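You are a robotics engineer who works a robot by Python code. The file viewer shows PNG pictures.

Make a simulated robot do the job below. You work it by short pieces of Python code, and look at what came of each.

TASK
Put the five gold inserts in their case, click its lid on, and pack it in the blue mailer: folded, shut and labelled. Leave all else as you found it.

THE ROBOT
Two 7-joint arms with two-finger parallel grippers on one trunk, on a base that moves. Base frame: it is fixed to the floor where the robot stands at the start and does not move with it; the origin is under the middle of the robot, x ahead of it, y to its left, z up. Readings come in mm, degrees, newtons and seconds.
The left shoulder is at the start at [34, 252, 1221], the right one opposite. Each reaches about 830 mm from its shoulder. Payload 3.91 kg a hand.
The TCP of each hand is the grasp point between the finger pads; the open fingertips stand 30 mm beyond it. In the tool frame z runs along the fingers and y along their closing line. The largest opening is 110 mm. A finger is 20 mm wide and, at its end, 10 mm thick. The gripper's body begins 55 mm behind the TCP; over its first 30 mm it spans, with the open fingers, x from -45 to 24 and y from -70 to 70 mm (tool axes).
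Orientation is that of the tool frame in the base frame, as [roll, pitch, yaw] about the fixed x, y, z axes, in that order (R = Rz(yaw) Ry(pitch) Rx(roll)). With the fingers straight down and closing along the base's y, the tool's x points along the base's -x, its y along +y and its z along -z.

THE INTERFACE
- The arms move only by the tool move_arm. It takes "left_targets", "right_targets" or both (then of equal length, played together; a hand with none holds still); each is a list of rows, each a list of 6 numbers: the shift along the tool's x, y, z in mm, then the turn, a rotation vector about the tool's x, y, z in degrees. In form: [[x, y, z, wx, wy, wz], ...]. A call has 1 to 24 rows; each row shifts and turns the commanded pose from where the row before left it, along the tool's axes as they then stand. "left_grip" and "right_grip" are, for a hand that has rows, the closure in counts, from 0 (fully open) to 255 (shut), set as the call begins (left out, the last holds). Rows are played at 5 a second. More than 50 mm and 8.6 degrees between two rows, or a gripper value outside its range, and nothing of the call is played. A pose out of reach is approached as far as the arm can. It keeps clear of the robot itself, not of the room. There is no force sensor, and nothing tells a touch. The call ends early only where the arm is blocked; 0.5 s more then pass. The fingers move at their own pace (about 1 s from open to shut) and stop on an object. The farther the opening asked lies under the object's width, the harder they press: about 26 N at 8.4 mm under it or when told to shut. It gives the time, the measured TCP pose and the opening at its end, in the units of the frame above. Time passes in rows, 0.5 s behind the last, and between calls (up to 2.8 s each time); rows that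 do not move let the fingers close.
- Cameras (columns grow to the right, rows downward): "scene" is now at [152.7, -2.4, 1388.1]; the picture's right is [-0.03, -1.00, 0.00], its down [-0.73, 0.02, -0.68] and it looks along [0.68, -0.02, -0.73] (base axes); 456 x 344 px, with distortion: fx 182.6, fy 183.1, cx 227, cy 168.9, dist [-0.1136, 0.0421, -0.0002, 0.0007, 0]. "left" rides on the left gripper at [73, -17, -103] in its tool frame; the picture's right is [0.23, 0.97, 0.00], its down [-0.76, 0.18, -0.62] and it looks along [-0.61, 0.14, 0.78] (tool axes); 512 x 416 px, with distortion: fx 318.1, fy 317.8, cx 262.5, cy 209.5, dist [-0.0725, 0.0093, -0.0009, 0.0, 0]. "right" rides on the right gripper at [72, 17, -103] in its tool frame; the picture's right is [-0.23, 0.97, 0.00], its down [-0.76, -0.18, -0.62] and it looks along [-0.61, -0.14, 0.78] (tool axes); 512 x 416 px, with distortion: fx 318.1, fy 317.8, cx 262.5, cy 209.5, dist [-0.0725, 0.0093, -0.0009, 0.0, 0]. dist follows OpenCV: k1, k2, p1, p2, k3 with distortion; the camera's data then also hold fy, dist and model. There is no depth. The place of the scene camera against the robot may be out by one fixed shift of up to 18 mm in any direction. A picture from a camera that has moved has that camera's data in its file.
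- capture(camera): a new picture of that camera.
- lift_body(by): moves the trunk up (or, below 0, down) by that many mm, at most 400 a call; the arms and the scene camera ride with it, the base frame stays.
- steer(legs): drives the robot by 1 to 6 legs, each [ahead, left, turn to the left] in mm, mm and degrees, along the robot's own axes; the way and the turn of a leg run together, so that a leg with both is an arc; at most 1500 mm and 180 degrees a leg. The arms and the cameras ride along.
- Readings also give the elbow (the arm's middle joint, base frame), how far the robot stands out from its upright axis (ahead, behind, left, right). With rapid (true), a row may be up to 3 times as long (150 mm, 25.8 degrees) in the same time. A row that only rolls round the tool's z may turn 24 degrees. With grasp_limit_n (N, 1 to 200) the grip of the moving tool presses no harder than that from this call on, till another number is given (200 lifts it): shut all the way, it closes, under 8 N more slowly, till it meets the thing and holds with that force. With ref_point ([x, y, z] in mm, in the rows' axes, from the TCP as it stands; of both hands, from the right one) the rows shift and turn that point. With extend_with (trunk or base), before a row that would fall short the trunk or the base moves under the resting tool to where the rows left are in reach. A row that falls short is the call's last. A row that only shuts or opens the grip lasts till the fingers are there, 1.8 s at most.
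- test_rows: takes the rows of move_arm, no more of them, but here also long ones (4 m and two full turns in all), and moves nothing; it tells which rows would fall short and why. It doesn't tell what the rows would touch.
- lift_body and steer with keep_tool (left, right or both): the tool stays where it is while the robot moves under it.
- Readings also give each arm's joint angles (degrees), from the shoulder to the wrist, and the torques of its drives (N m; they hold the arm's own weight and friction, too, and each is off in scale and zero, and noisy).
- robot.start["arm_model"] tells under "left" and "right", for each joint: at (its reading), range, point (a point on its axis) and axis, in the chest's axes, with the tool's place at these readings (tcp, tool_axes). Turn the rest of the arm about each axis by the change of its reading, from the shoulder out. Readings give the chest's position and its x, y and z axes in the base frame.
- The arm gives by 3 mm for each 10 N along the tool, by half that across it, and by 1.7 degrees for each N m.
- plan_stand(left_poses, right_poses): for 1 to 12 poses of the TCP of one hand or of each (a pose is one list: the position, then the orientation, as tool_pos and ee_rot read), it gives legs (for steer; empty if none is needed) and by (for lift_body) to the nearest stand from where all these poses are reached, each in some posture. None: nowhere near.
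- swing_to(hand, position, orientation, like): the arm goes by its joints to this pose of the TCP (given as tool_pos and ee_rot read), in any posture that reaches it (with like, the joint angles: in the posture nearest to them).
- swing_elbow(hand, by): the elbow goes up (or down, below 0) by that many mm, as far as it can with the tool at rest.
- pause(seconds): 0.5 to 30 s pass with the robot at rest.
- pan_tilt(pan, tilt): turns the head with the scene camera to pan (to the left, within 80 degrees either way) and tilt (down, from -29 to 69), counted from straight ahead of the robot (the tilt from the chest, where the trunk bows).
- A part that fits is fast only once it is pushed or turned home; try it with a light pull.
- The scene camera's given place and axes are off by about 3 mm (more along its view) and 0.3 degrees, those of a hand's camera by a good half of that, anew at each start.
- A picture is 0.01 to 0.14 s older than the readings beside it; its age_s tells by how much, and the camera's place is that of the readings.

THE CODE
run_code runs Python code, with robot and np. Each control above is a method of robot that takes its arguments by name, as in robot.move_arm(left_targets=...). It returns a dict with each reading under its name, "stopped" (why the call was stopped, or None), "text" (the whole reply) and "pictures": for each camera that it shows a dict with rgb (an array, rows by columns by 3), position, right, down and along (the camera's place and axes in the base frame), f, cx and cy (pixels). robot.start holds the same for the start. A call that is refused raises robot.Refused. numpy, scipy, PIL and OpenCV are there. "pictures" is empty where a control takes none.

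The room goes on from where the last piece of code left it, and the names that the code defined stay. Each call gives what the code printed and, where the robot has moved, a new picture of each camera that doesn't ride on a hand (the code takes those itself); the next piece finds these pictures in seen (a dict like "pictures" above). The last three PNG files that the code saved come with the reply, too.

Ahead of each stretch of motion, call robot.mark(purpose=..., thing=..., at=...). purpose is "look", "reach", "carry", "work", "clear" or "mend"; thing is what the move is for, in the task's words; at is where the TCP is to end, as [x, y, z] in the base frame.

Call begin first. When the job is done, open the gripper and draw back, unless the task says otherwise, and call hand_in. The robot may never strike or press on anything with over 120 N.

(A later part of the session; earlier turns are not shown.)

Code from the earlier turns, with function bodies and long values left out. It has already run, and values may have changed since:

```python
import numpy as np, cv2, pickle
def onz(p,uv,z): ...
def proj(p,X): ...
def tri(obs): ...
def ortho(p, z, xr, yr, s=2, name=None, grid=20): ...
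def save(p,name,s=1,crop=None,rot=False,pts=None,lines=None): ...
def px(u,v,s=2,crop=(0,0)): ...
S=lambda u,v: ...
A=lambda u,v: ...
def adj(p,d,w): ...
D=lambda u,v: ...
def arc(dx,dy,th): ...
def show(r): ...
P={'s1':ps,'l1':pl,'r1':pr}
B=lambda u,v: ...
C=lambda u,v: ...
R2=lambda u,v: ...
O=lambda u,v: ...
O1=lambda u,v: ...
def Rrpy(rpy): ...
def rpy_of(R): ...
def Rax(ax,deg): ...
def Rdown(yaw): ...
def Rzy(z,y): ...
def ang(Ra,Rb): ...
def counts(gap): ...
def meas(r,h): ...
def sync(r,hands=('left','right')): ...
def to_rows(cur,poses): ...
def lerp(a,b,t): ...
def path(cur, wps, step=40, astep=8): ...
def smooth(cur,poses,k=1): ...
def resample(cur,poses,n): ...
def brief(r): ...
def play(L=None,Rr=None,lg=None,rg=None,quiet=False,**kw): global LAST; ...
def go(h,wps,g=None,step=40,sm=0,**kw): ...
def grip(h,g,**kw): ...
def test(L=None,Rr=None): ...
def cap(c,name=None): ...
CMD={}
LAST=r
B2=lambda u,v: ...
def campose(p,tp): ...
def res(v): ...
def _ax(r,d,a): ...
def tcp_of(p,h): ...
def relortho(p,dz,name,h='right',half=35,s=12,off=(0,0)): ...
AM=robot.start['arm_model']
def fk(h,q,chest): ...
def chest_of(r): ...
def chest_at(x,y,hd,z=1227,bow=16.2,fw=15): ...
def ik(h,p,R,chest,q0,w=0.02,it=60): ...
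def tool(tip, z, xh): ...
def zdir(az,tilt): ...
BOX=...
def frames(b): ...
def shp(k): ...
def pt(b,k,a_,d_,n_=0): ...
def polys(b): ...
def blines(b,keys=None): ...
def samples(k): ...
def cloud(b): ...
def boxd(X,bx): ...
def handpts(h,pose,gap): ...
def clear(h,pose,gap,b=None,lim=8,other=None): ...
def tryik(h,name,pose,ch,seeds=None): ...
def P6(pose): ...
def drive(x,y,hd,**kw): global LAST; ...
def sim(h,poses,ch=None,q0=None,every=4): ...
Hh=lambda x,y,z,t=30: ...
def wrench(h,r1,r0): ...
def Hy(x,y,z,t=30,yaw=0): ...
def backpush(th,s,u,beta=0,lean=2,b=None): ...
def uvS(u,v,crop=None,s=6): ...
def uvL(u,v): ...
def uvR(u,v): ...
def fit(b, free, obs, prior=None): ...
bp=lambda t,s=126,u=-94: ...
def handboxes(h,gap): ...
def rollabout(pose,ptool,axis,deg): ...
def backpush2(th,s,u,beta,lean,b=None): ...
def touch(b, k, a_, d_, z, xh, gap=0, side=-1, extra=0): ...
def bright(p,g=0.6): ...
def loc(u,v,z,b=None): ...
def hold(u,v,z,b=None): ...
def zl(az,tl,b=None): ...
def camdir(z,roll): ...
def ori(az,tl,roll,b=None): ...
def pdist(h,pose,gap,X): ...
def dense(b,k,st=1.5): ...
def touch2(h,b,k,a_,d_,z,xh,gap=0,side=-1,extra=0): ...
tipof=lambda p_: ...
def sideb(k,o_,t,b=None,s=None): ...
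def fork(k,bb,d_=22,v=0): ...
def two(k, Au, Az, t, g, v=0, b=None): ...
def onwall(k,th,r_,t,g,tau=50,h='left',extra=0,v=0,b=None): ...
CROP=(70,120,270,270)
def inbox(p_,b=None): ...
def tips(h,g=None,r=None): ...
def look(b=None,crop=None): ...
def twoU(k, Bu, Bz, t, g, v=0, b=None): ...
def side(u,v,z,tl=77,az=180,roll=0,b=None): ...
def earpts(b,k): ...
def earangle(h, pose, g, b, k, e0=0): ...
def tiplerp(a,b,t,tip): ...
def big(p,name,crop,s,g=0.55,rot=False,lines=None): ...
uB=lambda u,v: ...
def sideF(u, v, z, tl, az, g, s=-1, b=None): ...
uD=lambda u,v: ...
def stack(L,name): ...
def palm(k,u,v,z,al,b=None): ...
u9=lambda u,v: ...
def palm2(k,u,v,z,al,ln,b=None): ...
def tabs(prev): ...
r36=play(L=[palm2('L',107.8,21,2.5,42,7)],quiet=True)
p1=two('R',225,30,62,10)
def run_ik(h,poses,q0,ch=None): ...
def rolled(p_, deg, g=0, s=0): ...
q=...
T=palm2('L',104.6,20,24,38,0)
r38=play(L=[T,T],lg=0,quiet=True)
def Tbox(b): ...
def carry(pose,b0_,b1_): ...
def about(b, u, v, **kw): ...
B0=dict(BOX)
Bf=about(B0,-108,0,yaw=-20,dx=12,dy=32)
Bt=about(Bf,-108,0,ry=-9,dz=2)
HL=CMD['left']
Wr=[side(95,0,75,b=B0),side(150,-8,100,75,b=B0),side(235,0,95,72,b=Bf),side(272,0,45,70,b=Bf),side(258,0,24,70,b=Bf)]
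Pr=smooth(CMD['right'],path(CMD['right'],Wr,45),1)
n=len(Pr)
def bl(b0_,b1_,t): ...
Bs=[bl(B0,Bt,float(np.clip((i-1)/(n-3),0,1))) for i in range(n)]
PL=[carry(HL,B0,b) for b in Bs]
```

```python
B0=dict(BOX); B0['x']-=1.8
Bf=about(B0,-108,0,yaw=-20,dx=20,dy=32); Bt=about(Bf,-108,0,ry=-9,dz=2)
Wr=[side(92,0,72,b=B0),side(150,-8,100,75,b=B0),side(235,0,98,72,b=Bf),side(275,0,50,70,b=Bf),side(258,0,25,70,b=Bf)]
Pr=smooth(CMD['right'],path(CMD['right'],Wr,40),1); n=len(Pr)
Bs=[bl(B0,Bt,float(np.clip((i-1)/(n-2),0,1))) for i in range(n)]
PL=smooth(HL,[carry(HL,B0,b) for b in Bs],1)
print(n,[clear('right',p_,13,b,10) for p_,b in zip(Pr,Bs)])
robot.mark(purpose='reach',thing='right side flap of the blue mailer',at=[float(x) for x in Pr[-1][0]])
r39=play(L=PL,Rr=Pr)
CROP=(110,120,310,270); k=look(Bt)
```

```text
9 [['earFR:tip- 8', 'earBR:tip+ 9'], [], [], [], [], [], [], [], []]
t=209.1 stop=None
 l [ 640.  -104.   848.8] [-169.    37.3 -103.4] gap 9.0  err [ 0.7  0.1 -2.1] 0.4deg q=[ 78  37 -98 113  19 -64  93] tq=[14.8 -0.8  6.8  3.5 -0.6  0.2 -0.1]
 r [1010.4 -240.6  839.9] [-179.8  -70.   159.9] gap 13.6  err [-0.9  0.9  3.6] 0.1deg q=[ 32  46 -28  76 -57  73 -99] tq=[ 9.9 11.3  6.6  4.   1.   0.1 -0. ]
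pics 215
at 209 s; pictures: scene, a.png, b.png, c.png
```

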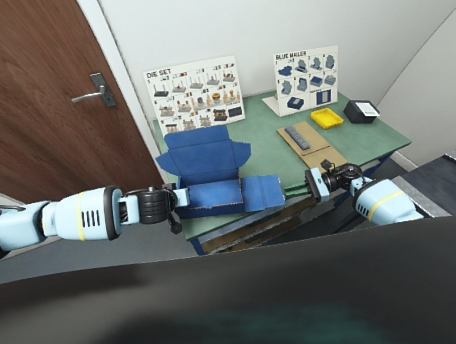

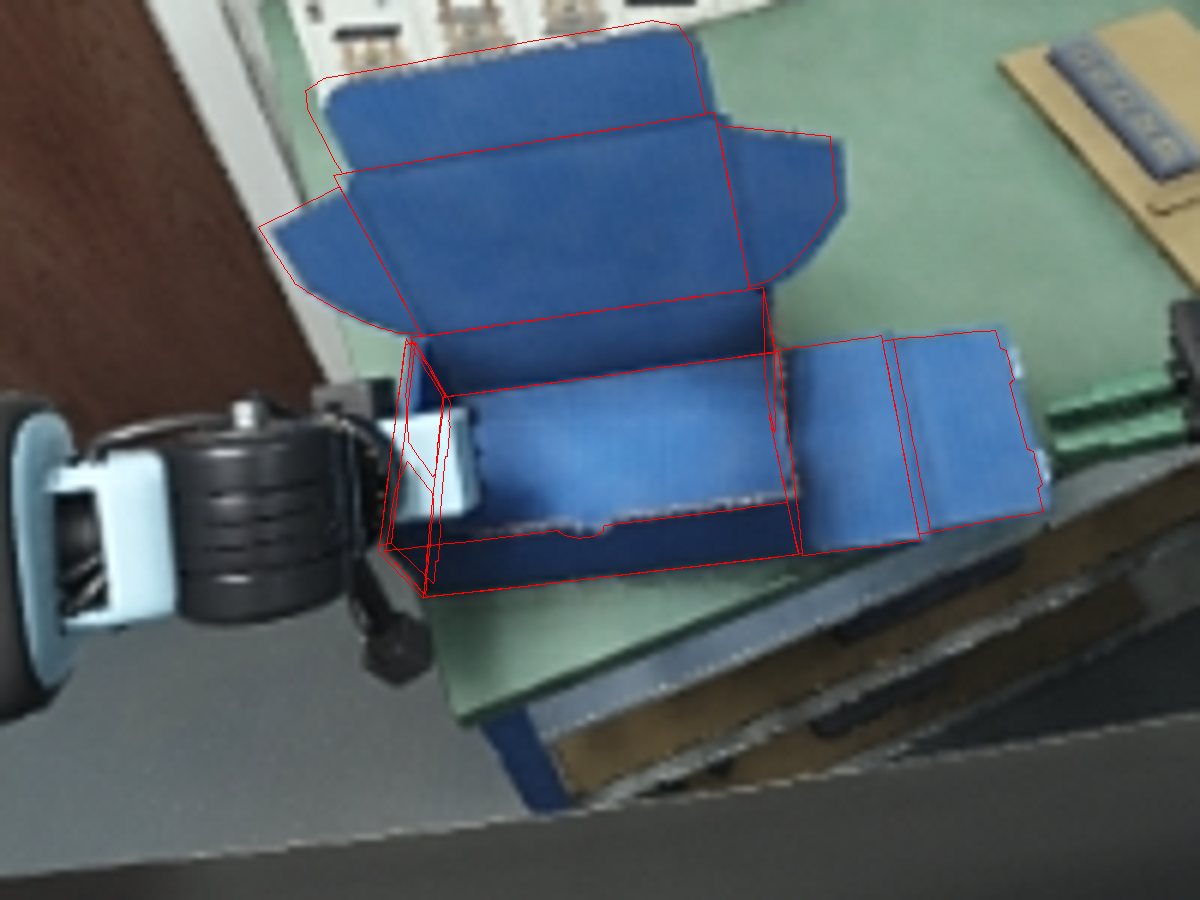

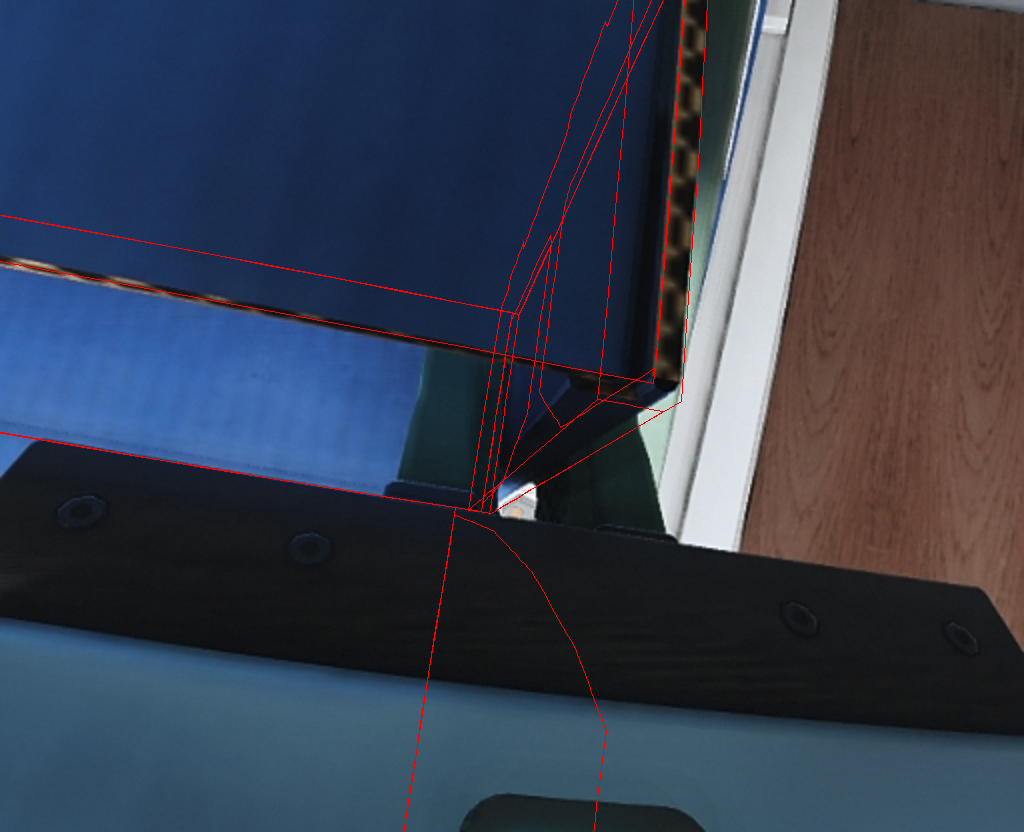

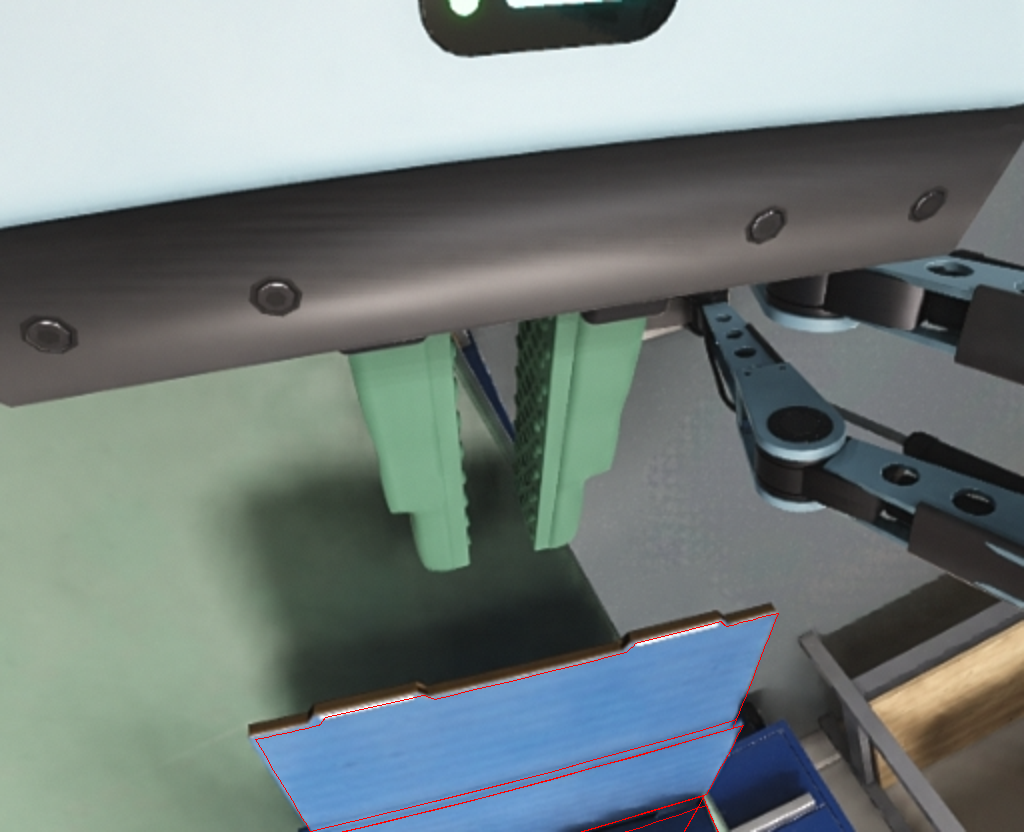

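```python
def push_pose(b,k,d_,t,roll,g,v=0,bref=None):
    # hand (pointing -u, lean t, roll) whose foremost fingertip corner touches the outer face of panel k at distance d_
    zz,xh=ori(180,t,roll,bref or b); R=tool([0,0,0],zz,xh)[1]; o,a,d,n=frames(b)[k]
    cs=np.array([[sx*10,sy*(g/2+th),30] for sx in(-1,1) for sy in(-1,1) for th in(0,8)])@R.T
    c=cs[np.argmax(cs@n)]; p_=o+d*d_-n*1.1-c
    p_=p_+a*(v-(p_+30*R[:,2]-o)@a); return (p_,R)
print(ang(push_pose(Bf,'iR',40,70,-90,54)[1],two('R',110,50,70,54,0,Bf)[1]))
sch=[(-9,0,0,70),(-7,10,-6,70),(-4.5,21,-14,70),(-2,32,-22,70),(-.5,42,-30,70),(0,50,-38,70),(0,57,-46,70),(0,63,-54,70),(0,69,-62,70),(0,76,-70,70),(0,83,-78,70),(0,90,-85,69)]
Bs=[]; Pr=[]
for ry,th,ro,t in sch:
    b=about(Bf,-108,0,ry=ry,dz=2*(ry/-9)+(1 if ry==0 else .5)); b['oR']=th; Bs.append(b); Pr.append(push_pose(b,'iR',42,t,ro,54,0,Bf))
for tau,t in((15,67),(30,64),(45,60)):
    b=dict(Bs[11],oR=90,sR=5,iR=tau-5); Bs.append(b); Pr.append(push_pose(b,'iR',42,t,-90,54,0,Bf))
pre=[side(240,0,26,70,b=Bf),side(220,0,29,70,b=Bf)]
Pr=pre+Pr; Bs=[Bt,Bt]+Bs
for p_,b in zip(Pr,Bs): print([inbox(p_[0]+p_[1]@[0,s*27,30],Bf) for s in(-1,1)],clear('right',p_,54,b,8))
PL=[carry(HL,B0,b) for b in Bs]
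test(L=PL,Rr=Pr); q=sim('right',Pr,every=3)
```

```text
1.4142191304423617e-09
[array([240., -27.,  26.]), array([240.,  27.,  26.])] []
[array([220., -27.,  29.]), array([220.,  27.,  29.])] []
[array([219.1, -27. ,  43.2]), array([219.1,  27. ,  43.2])] ['iR:fing- -3']
[array([218.9, -26.9,  44.6]), array([217. ,  26.9,  49.9])] ['iR:fing+ -1']
[array([216.8, -26.2,  42.4]), array([212.4,  26.2,  54.7])] ['iR:tip+ 1']
[array([212. , -25. ,  39.6]), array([205. ,  25. ,  58.7])] ['iR:tip+ 1']
[array([204.4, -23.4,  40.1]), array([195.1,  23.4,  65.5])] ['iR:tip+ 2']
[array([196.1, -21.3,  42.8]), array([184.7,  21.3,  74.1])] ['iR:tip+ 2']
[array([187.1, -18.8,  45.9]), array([173.8,  18.8,  82.4])] ['iR:tip+ 2']
[array([178.5, -15.9,  47.6]), array([163.6,  15.9,  88.7])] ['iR:tip+ 2']
[array([169. , -12.7,  49.3]), array([152.7,  12.7,  94.1])] ['iR:tip+ 2']
[array([156.8,  -9.2,  51.4]), array([139.4,   9.2,  99.1])] ['iR:tip+ 2']
[array([143.7,  -5.6,  53.1]), array([125.6,   5.6, 102.7])] ['iR:tip+ 2']
[array([131. ,  -2.4,  54.5]), array([111.8,   2.4, 104.7])] ['iR:tip+ 1']
[array([121.4,  -0. ,  54.8]), array([100.3,   0. , 104.5])] ['iR:tip+ 1']
[array([ 83.4,  -0. , 115.1]), array([ 59.7,   0. , 163.6])] ['iR:tip- 1']
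[array([ 74. ,  -0. , 108.4]), array([ 47. ,   0. , 155.1])] ['iR:tip- 1']
every row is in reach
   0 [ 32  45 -29  78 -58  71 -98] el [1117 -588  994] 
   3 [ 32  46 -30  84 -59  68 -99] el [1120 -588  997] 
   6 [  32   44  -28   86  -63   67 -120] el [1111 -585  988] 
   9 [  31   41  -25   90  -68   67 -137] el [1098 -580  976] 
   12 [  31   35  -23   93  -76   67 -155] el [1075 -569  959] 
   15 [  40   33  -30  104  -88   66 -145] el [1074 -526  969] 
   16 [  43   33  -34  105  -92   65 -141] el [1077 -514  976]
at 209 s; pictures: scene
```

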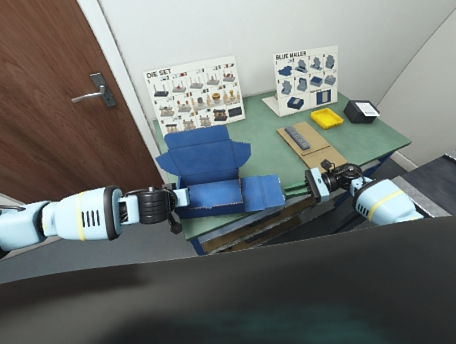

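```python
g=42; Bs=[]; Pr=[]
for ry,th,ro,t in sch:
    b=about(Bf,-108,0,ry=ry,dz=2*(ry/-9)+(1.6 if ry==0 else 1)); b['oR']=th; Bs.append(b); Pr.append(push_pose(b,'iR',42,t,ro,g,0,Bf))
Pr[0]=side(220,0,38,70,b=Bf)
Pr=[side(236,0,26,70,b=Bf)]+Pr; Bs=[Bt]+Bs
tail=[twoU('R',101,102,66,g,0,Bf),twoU('R',93,94,61,g,0,Bf),two('R',111,52,54,g,0,Bf),two('R',111,52,46,g,0,Bf),two('R',111,52,38,g,0,Bf),two('R',111,51,30,g,0,Bf),two('R',111,49,23,g,0,Bf)]
Pr+=tail; Bs+=[Bs[-1]]*len(tail)
for p_ in Pr[-9:]: print([inbox(p_[0]+p_[1]@[0,s*g/2,30],Bf) for s in(-1,1)],clear('right',p_,g,dict(Bf,oR=90,sR=5,iR=175),10,('left',carry(HL,B0,Bf),9)))
PL=[carry(HL,B0,b) for b in Bs]
R_=np.array(to_rows(CMD['right'],Pr)); print(np.linalg.norm(R_[:,:3],axis=1).max(),np.linalg.norm(R_[:,3:],axis=1).max())
robot.mark(purpose='work',thing='right side wall of the blue mailer',at=[float(x) for x in Pr[-1][0]])
r40=play(L=PL,Rr=Pr,rg=g)
BOX.update(Bf); print(tips('right'),tips('left'))
k=look(dict(Bf,oR=90,sR=5,iR=85))
```

```text
[array([139.7,  -4.4,  64.7]), array([125.6,   4.4, 103.3])] []
[array([126.8,  -1.8,  66.3]), array([111.8,   1.8, 105.3])] []
[array([118.1,  -0. ,  63.6]), array([101.,  -0., 102.])] []
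[array([113.4,  -0. ,  57.3]), array([93., -0., 94.])] ['oR:tip- 6', 'sR:tip- 9', 'iR:tip- 7']
[array([111.,   0.,  52.]), array([86.3,  0. , 86. ])] ['oR:tip- 4', 'iR:tip- 5']
[array([111.,   0.,  52.]), array([81.8, -0. , 82.2])] ['oR:tip- 4', 'iR:tip- 5']
[array([111.,  -0.,  52.]), array([77.9, -0. , 77.9])] ['oR:tip- 4', 'sR:tip- 10', 'iR:tip- 5']
[array([111.,   0.,  51.]), array([74.6,  0. , 72. ])] ['oR:tip- 4', 'sR:tip- 9', 'iR:tip- 4']
[array([111.,   0.,  49.]), array([72.3,  0. , 65.4])] ['oR:tip- 4', 'sR:tip- 9', 'iR:tip- 4']
22.02271554554521 8.000000000000012
t=213.5 stop=None
 l [ 644.9 -106.   848.2] [ 179.9   38.3 -110.1] gap 9.0  err [-1.5  0.7 -2. ] 0.3deg q=[  80   32 -101  112   20  -74   91] tq=[15.5 -1.7  6.9  3.5 -0.5  0.2  0. ]
 r [ 838.9 -177.5  888.8] [ 157.2    0.  -110.1] gap 41.6  err [-0.6  1.4  3. ] 0.2deg q=[  56   31  -51  104 -118   85 -121] tq=[12.6  2.4  5.9  3.2  0.2 -0.2  0. ]
[array([109.9,   1.1,  52.1]), array([71.5,  1.2, 68.2])] [array([-100. ,   20.6,   23.7]), array([-109. ,   20.6,   23.7])]
pics 218
at 213 s; pictures: scene, a.png, b.png, c.png
```

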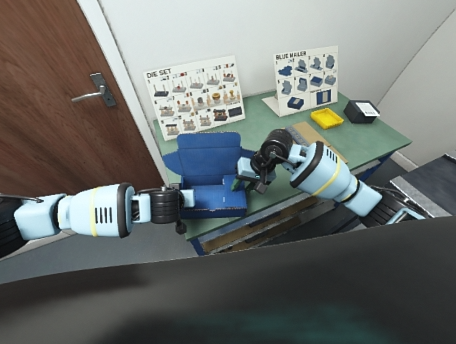

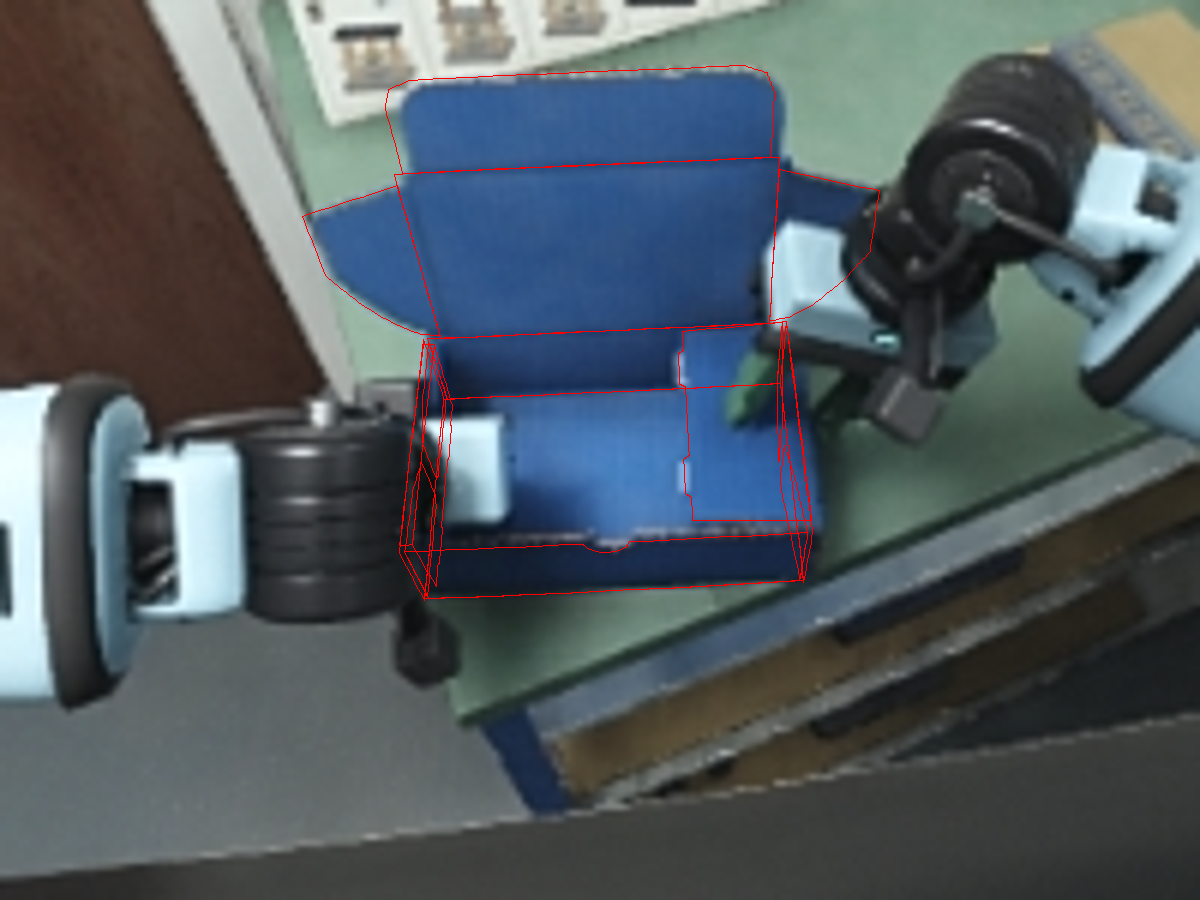

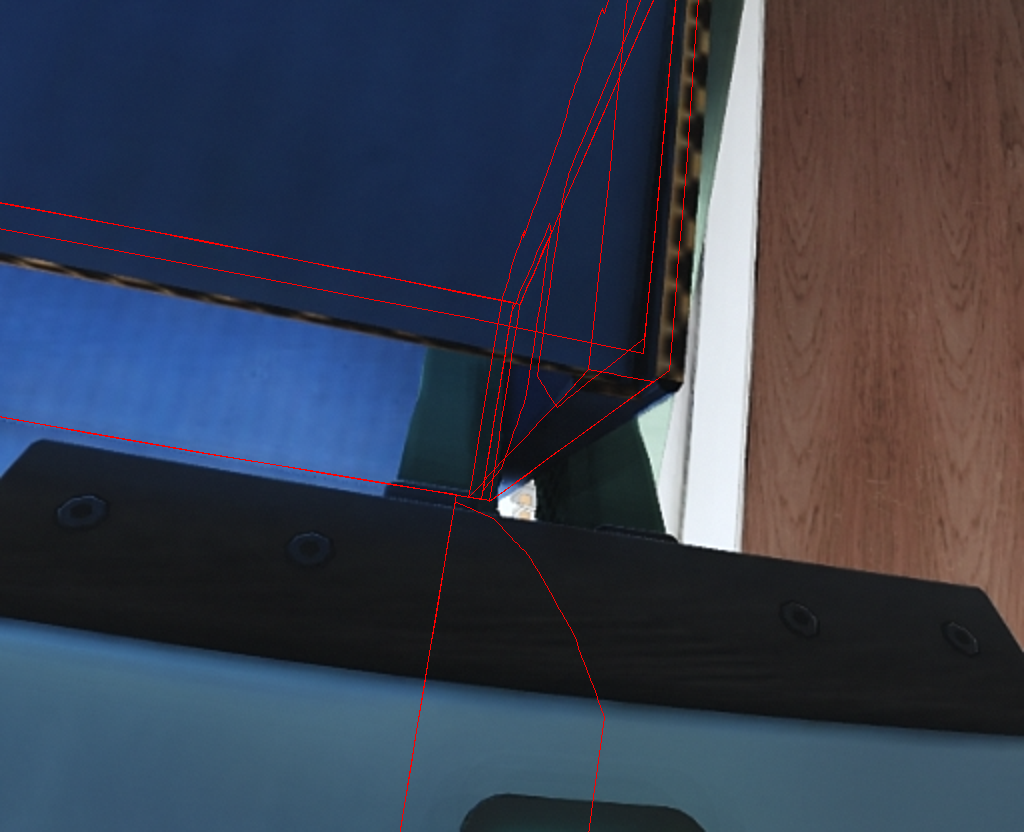

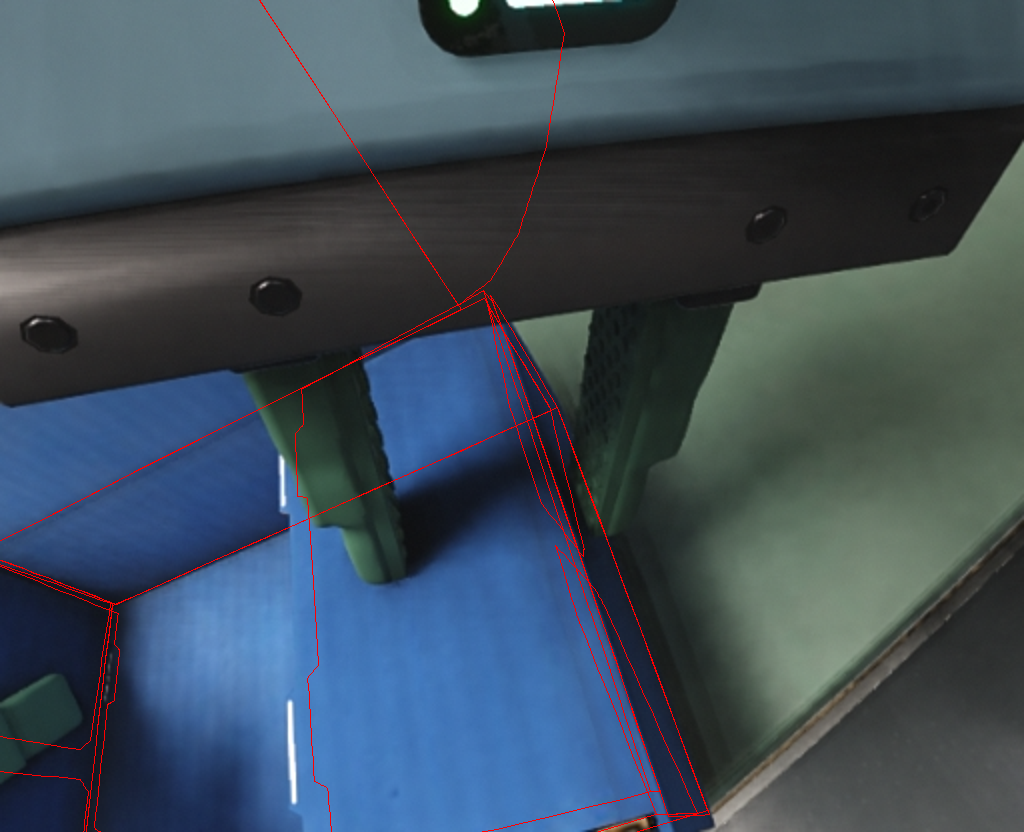

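```python
def palm3(u_out,v,z,al,ln,g,b=None):
    # right side: given the outer fingertip's pad (u_out,z); ln>0 leans inward
    a=np.radians(ln); return palm2('R',u_out-g/2*np.cos(a),v,z-g/2*np.sin(a),al,ln,b)
W=[palm3(111.5,1,41,2,-16,g),palm3(112,4,34,8,-9,g),palm3(112.5,8,29,16,-3,g),palm3(113.5,14,28,28,2,g),palm3(115.5,21,29.5,42,7,g)]
Pr=path(CMD['right'],W,20,8.4)
bb=dict(BOX,oR=90,sR=15,iR=125)
for p_ in Pr: print([inbox(p_[0]+p_[1]@[0,s*g/2,30]) for s in(-1,1)],clear('right',p_,g,bb,6,('left',meas(LAST,'left'),9)))
HL2=(CMD['left'][0]-[0,0,1.5],CMD['left'][1])
test(Rr=Pr); q=sim('right',Pr,every=3)
big(P['r218'],'a.png',(130,0,300,90),7,.5,rot=True)
```

```text
[array([111.5,   1. ,  41. ]), array([71.1,  1. , 52.6])] ['oR:tip- 4']
[array([111.8,   2.5,  37.4]), array([70.8,  2.5, 46.5])] ['oR:tip- 4']
[array([112.,   4.,  34.]), array([70.5,  4. , 40.6])] ['oR:tip- 5']
[array([112.3,   6.1,  31.4]), array([70.5,  6. , 35.8])] ['oR:tip- 5', 'iR:tip+ 4']
[array([112.5,   8. ,  29. ]), array([70.6,  8. , 31.2])] ['oR:tip- 5', 'iR:tip+ 1']
[array([113. ,  11.1,  28.3]), array([71. , 11. , 28.7])] ['oR:tip- 6', 'sR:fing- 6', 'iR:tip+ -1']
[array([113.5,  14. ,  28. ]), array([71.5, 14. , 26.5])] ['oR:fing- 5', 'sR:fing- 5', 'iR:tip+ -1']
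[array([114.6,  17.7,  28.5]), array([72.7, 17.6, 25.3])] ['oR:fing- 4', 'sR:fing- 4', 'iR:tip+ -3']
[array([115.5,  21. ,  29.5]), array([73.8, 21. , 24.4])] ['oR:fing- 4', 'sR:root- 4', 'iR:tip+ -3']
every row is in reach
   0 [  62   31  -60  103 -121   85 -116] el [1076 -440 1022] 
   3 [  73   31  -80  106 -129   82 -101] el [1081 -407 1062] 
   6 [  83   27  -99  110 -145   83  -85] el [1068 -377 1092] 
   8 [  88   22 -113  111 -157   88  -72] el [1046 -353 1110]
at 213 s; pictures: scene, a.png
```

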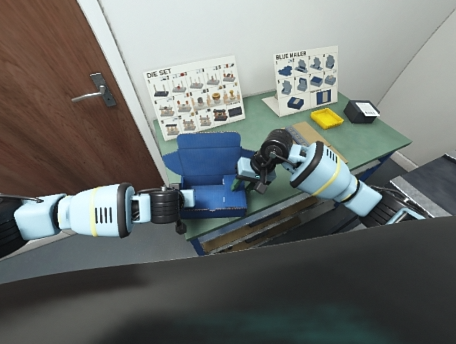

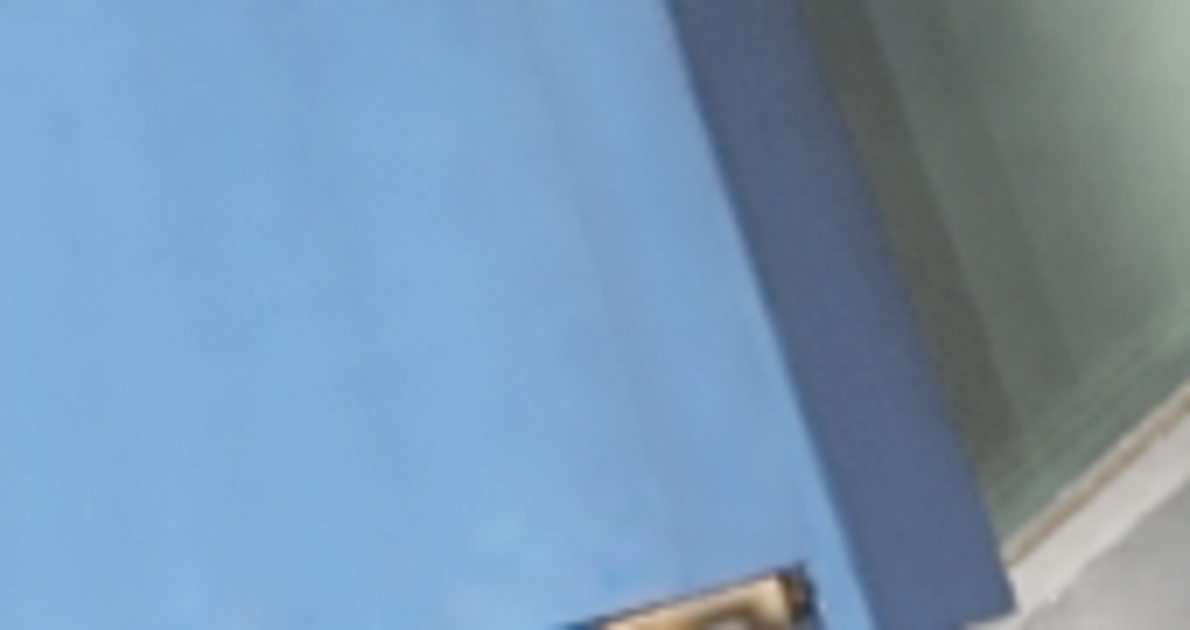

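```python
robot.mark(purpose='work',thing='right inner wall of the blue mailer',at=[float(x) for x in Pr[-1][0]])
r41=play(L=[HL2]*len(Pr),Rr=Pr); print(tips('right'),tips('left'))
k=look(dict(BOX,oR=90,sR=95,iR=50))
```

```text
t=215.7 stop=None
 l [ 645.9 -107.3  848.3] [ 180.    38.3 -109.7] gap 9.0  err [-0.5 -0.6 -0.4] 0.4deg q=[  80   32 -101  112   20  -74   91] tq=[13.9 -0.6  5.2  3.8  0.1  0.2 -0.4]
 r [ 829.  -174.2  852.3] [-170.7   41.7 -103.6] gap 42.3  err [-0.1 -0.   2.2] 0.2deg q=[  78   25 -101  111 -164   92  -82] tq=[13.4  0.6  7.   2.1 -0.4  0.4 -0.1]
[array([115.5,  21. ,  31.7]), array([73.5, 20.9, 26.6])] [array([-98.7,  19.7,  23.8]), array([-107.7,   19.7,   23.8])]
pics 221
at 216 s; pictures: scene, a.png, b.png, c.png
```

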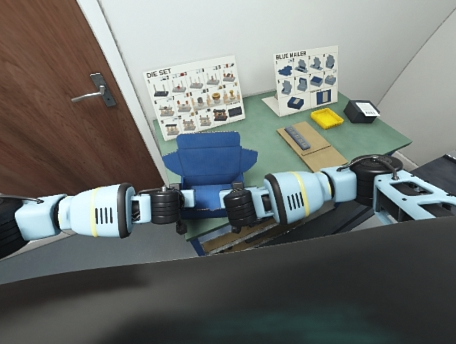

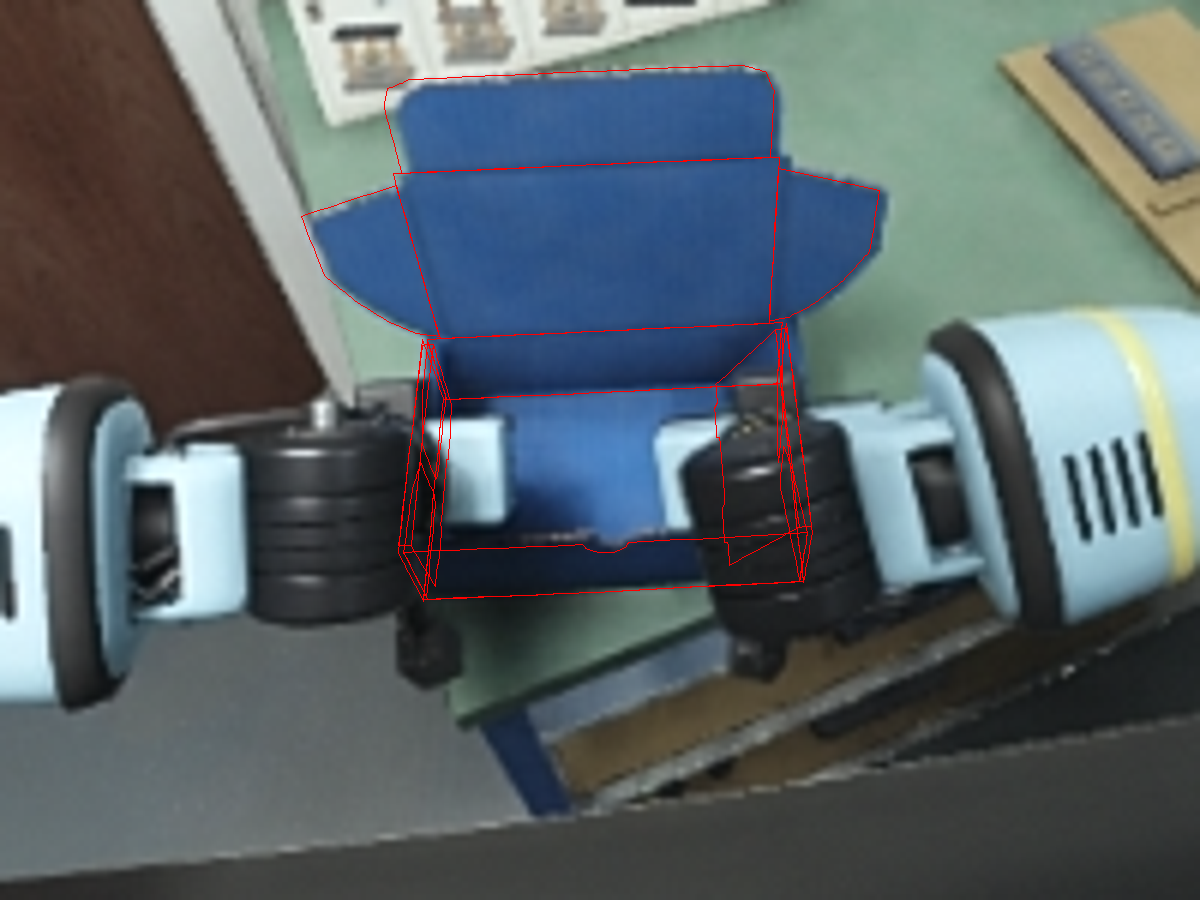

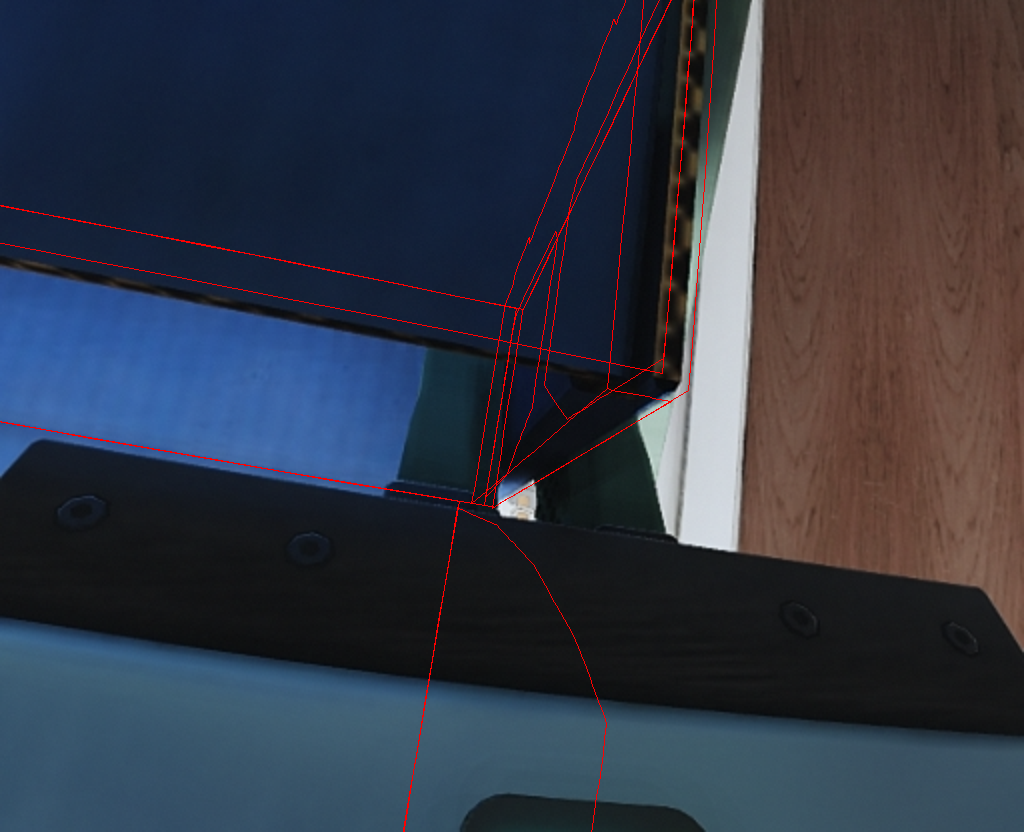

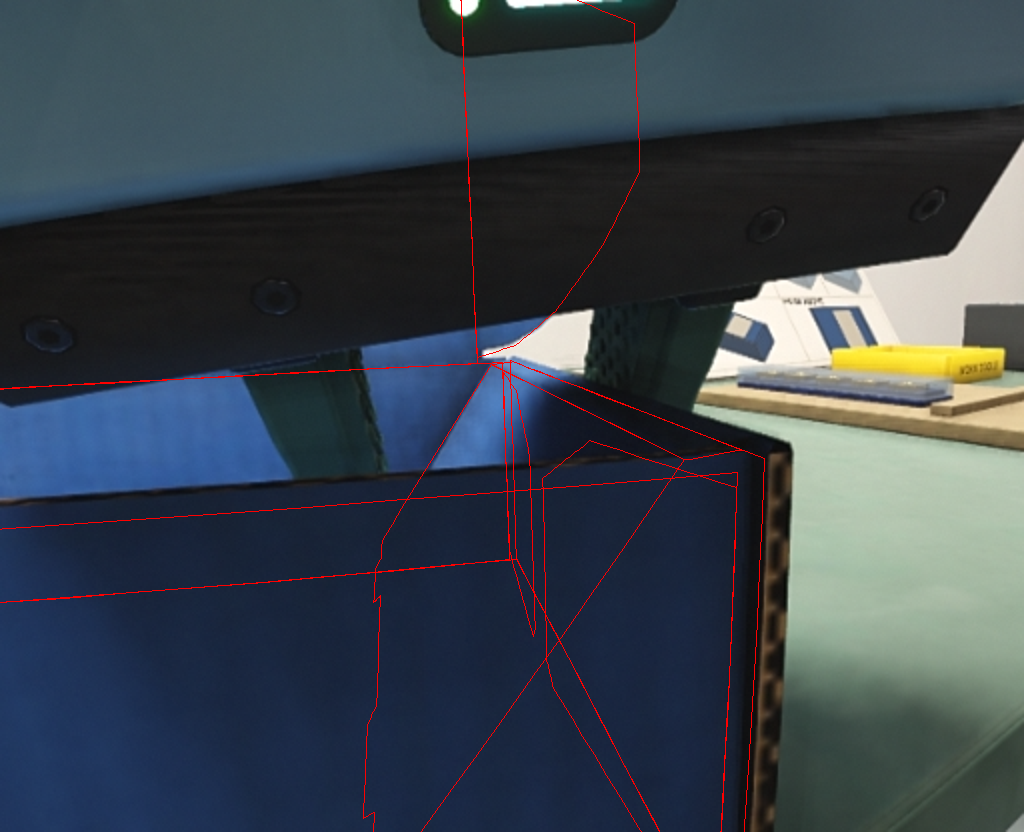

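```python
W=[palm2('R',102,21,24,42,7),palm2('R',107,21,21,42,7),palm2('R',109,21,19,42,7)]
robot.mark(purpose='work',thing='right inner wall of the blue mailer',at=[float(x) for x in W[-1][0]])
r42=play(Rr=W+[W[-1]],rg=0,grasp_limit_n=7); print(tips('right'),tips('left'),wrench('right',r42,r41))
k=look(); big(P['r'+k],'b.png',(100,150,280,260),6.5,.45,rot=True)
```

```text
t=217.0 stop=None
 l [ 648.5 -108.3  846.7] [-180.    38.4 -110. ] gap 9.0  err [ 2.1 -1.6 -2. ] 0.4deg q=[  80   32 -101  111   20  -74   92] tq=[14.3  1.4  5.   0.9  0.2 -0.7 -0.2]
 r [ 839.4 -178.8  847.6] [-171.7   41.8 -104.2] gap 30.8  err [-3.2  0.3  5.5] 0.9deg q=[  79   26 -104  112 -164   89  -80] tq=[10.9  6.5  3.9 -1.   0.8  2.1 -0.2]
[array([120.8,  20.3,  26.1]), array([90.2, 20.2, 22.8])] [array([-95.8,  19.7,  22.2]), array([-104.8,   19.7,   22.2])] [-9.1  2.5  6. ]
pics 224
at 217 s; pictures: scene, a.png, c.png, b.png
```

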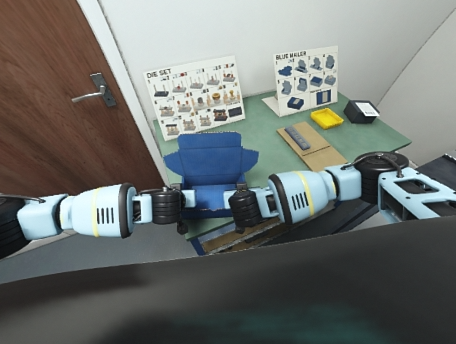

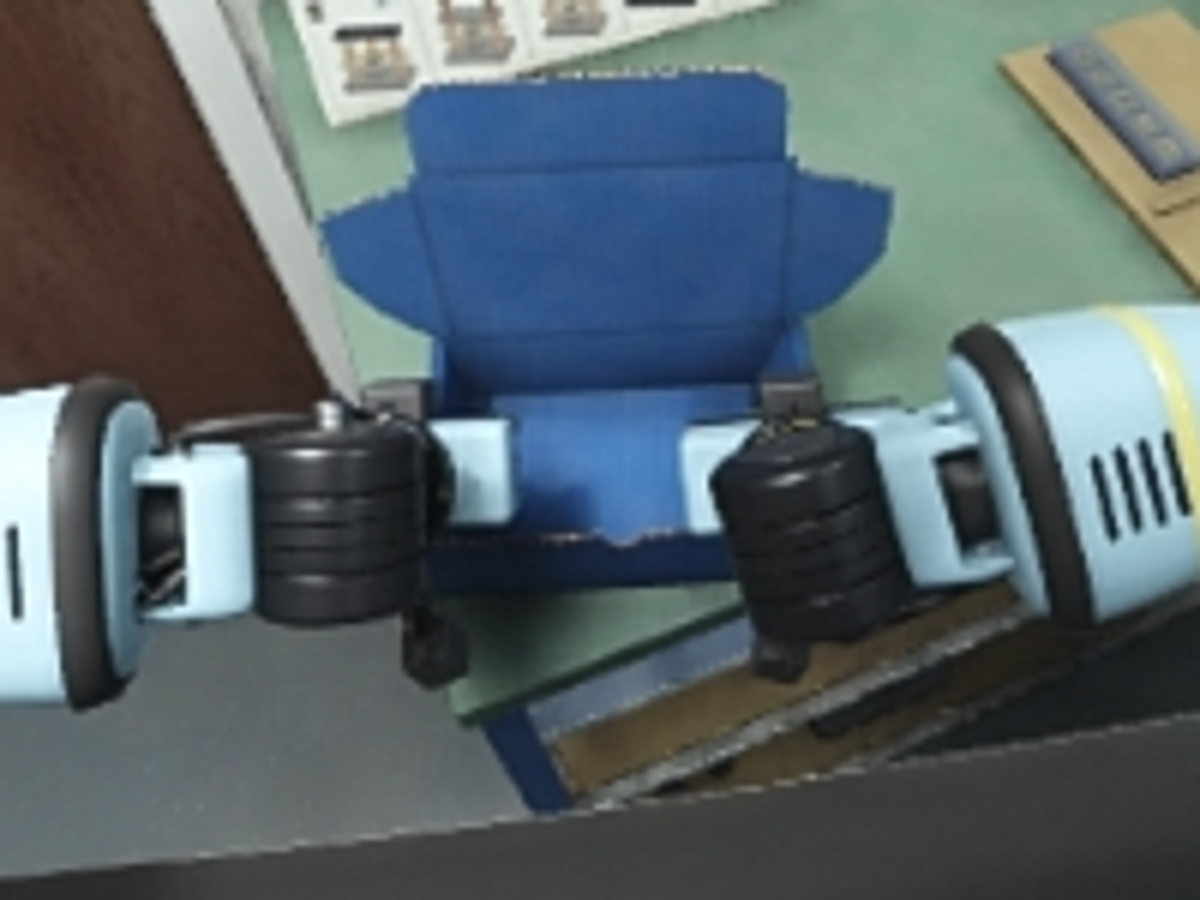

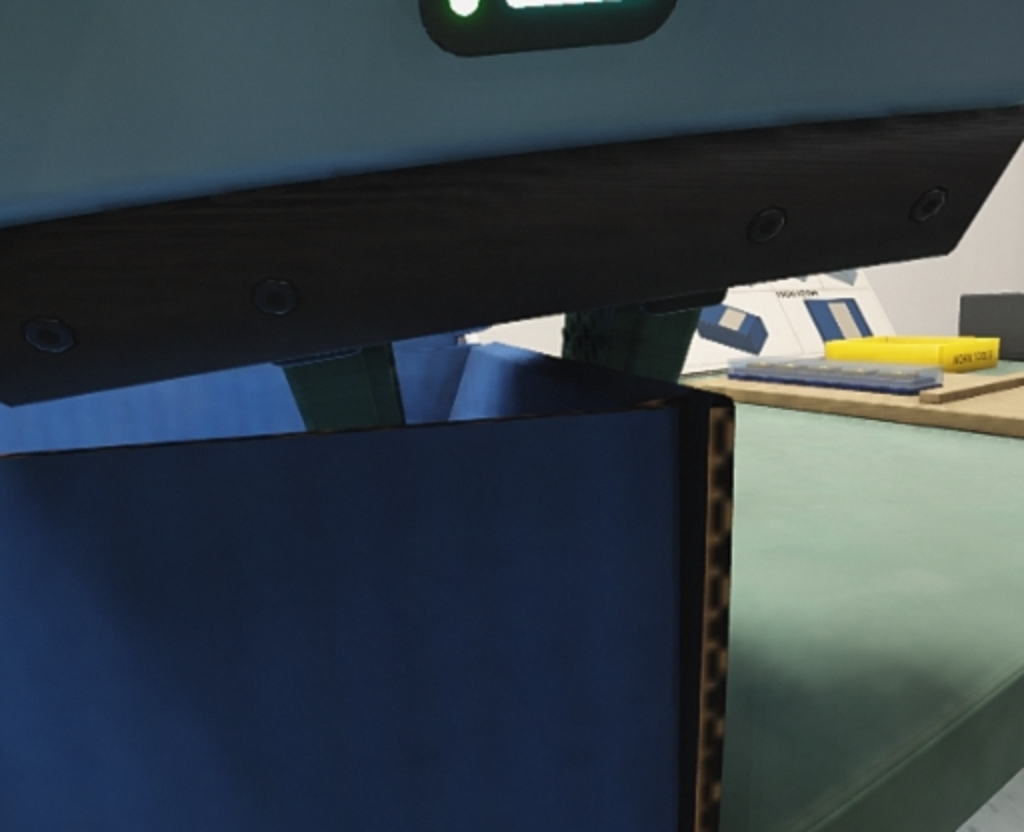

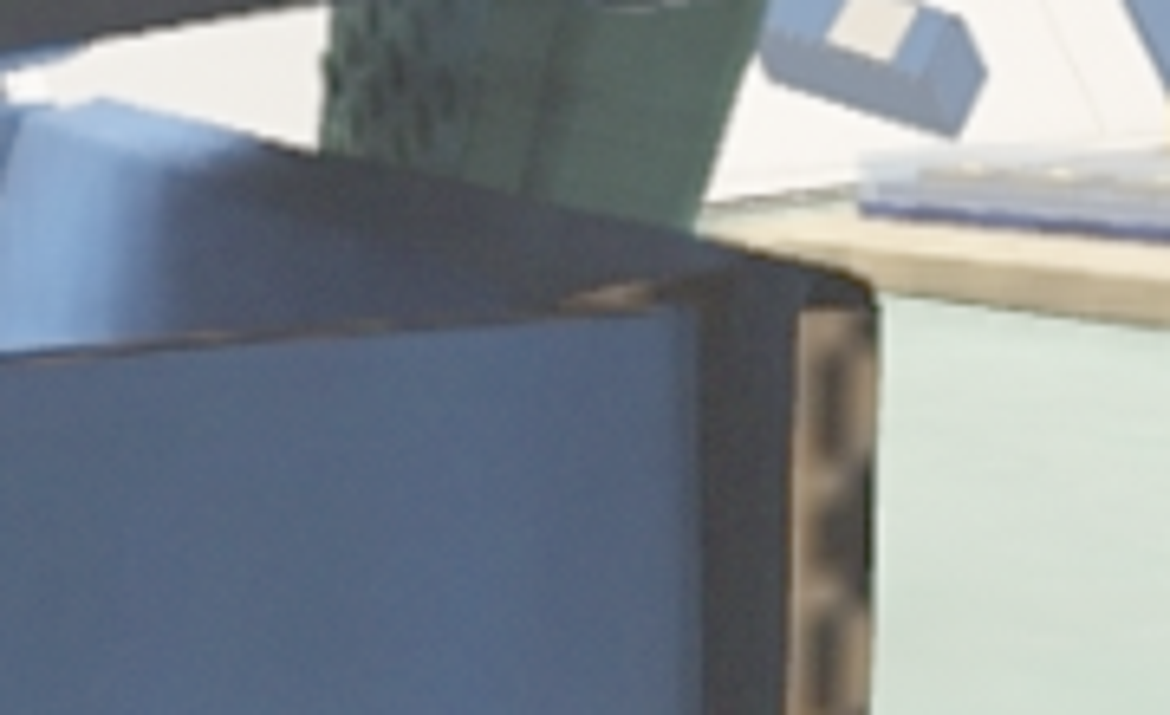

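```python
W=[palm2('R',108,21,25,42,7),palm2('R',109,21,27,42,7),palm2('R',109.5,21,27,42,7)]
r43=play(Rr=W,rg=0,grasp_limit_n=200); print(tips('right'),tips('left'),wrench('right',r43,r41))
k=look(); big(P['r'+k],'b.png',(100,150,280,260),6.5,.45,rot=True)
```

```text
t=218.2 stop=None
 l [ 645.8 -107.4  847.9] [-179.5   38.4 -109.7] gap 9.0  err [-0.6 -0.7 -0.8] 0.6deg q=[  80   32 -101  112   20  -73   91] tq=[13.9  1.   5.5  2.5 -0.2 -0.4 -0.2]
 r [ 841.6 -179.3  853.4] [-172.7   42.  -104.4] gap 10.9  err [-1.4 -0.1  3.3] 1.8deg q=[  83   27 -107  113 -162   88  -78] tq=[12.7  3.   5.9  0.3 -0.1  1.5 -0.3]
[array([112.7,  20.6,  30.8]), array([101.9,  20.5,  29.8])] [array([-98.5,  19.6,  23.4]), array([-107.5,   19.6,   23.4])] [-5.2  0.8  1.2]
pics 227
at 218 s; pictures: scene, a.png, c.png, b.png
```

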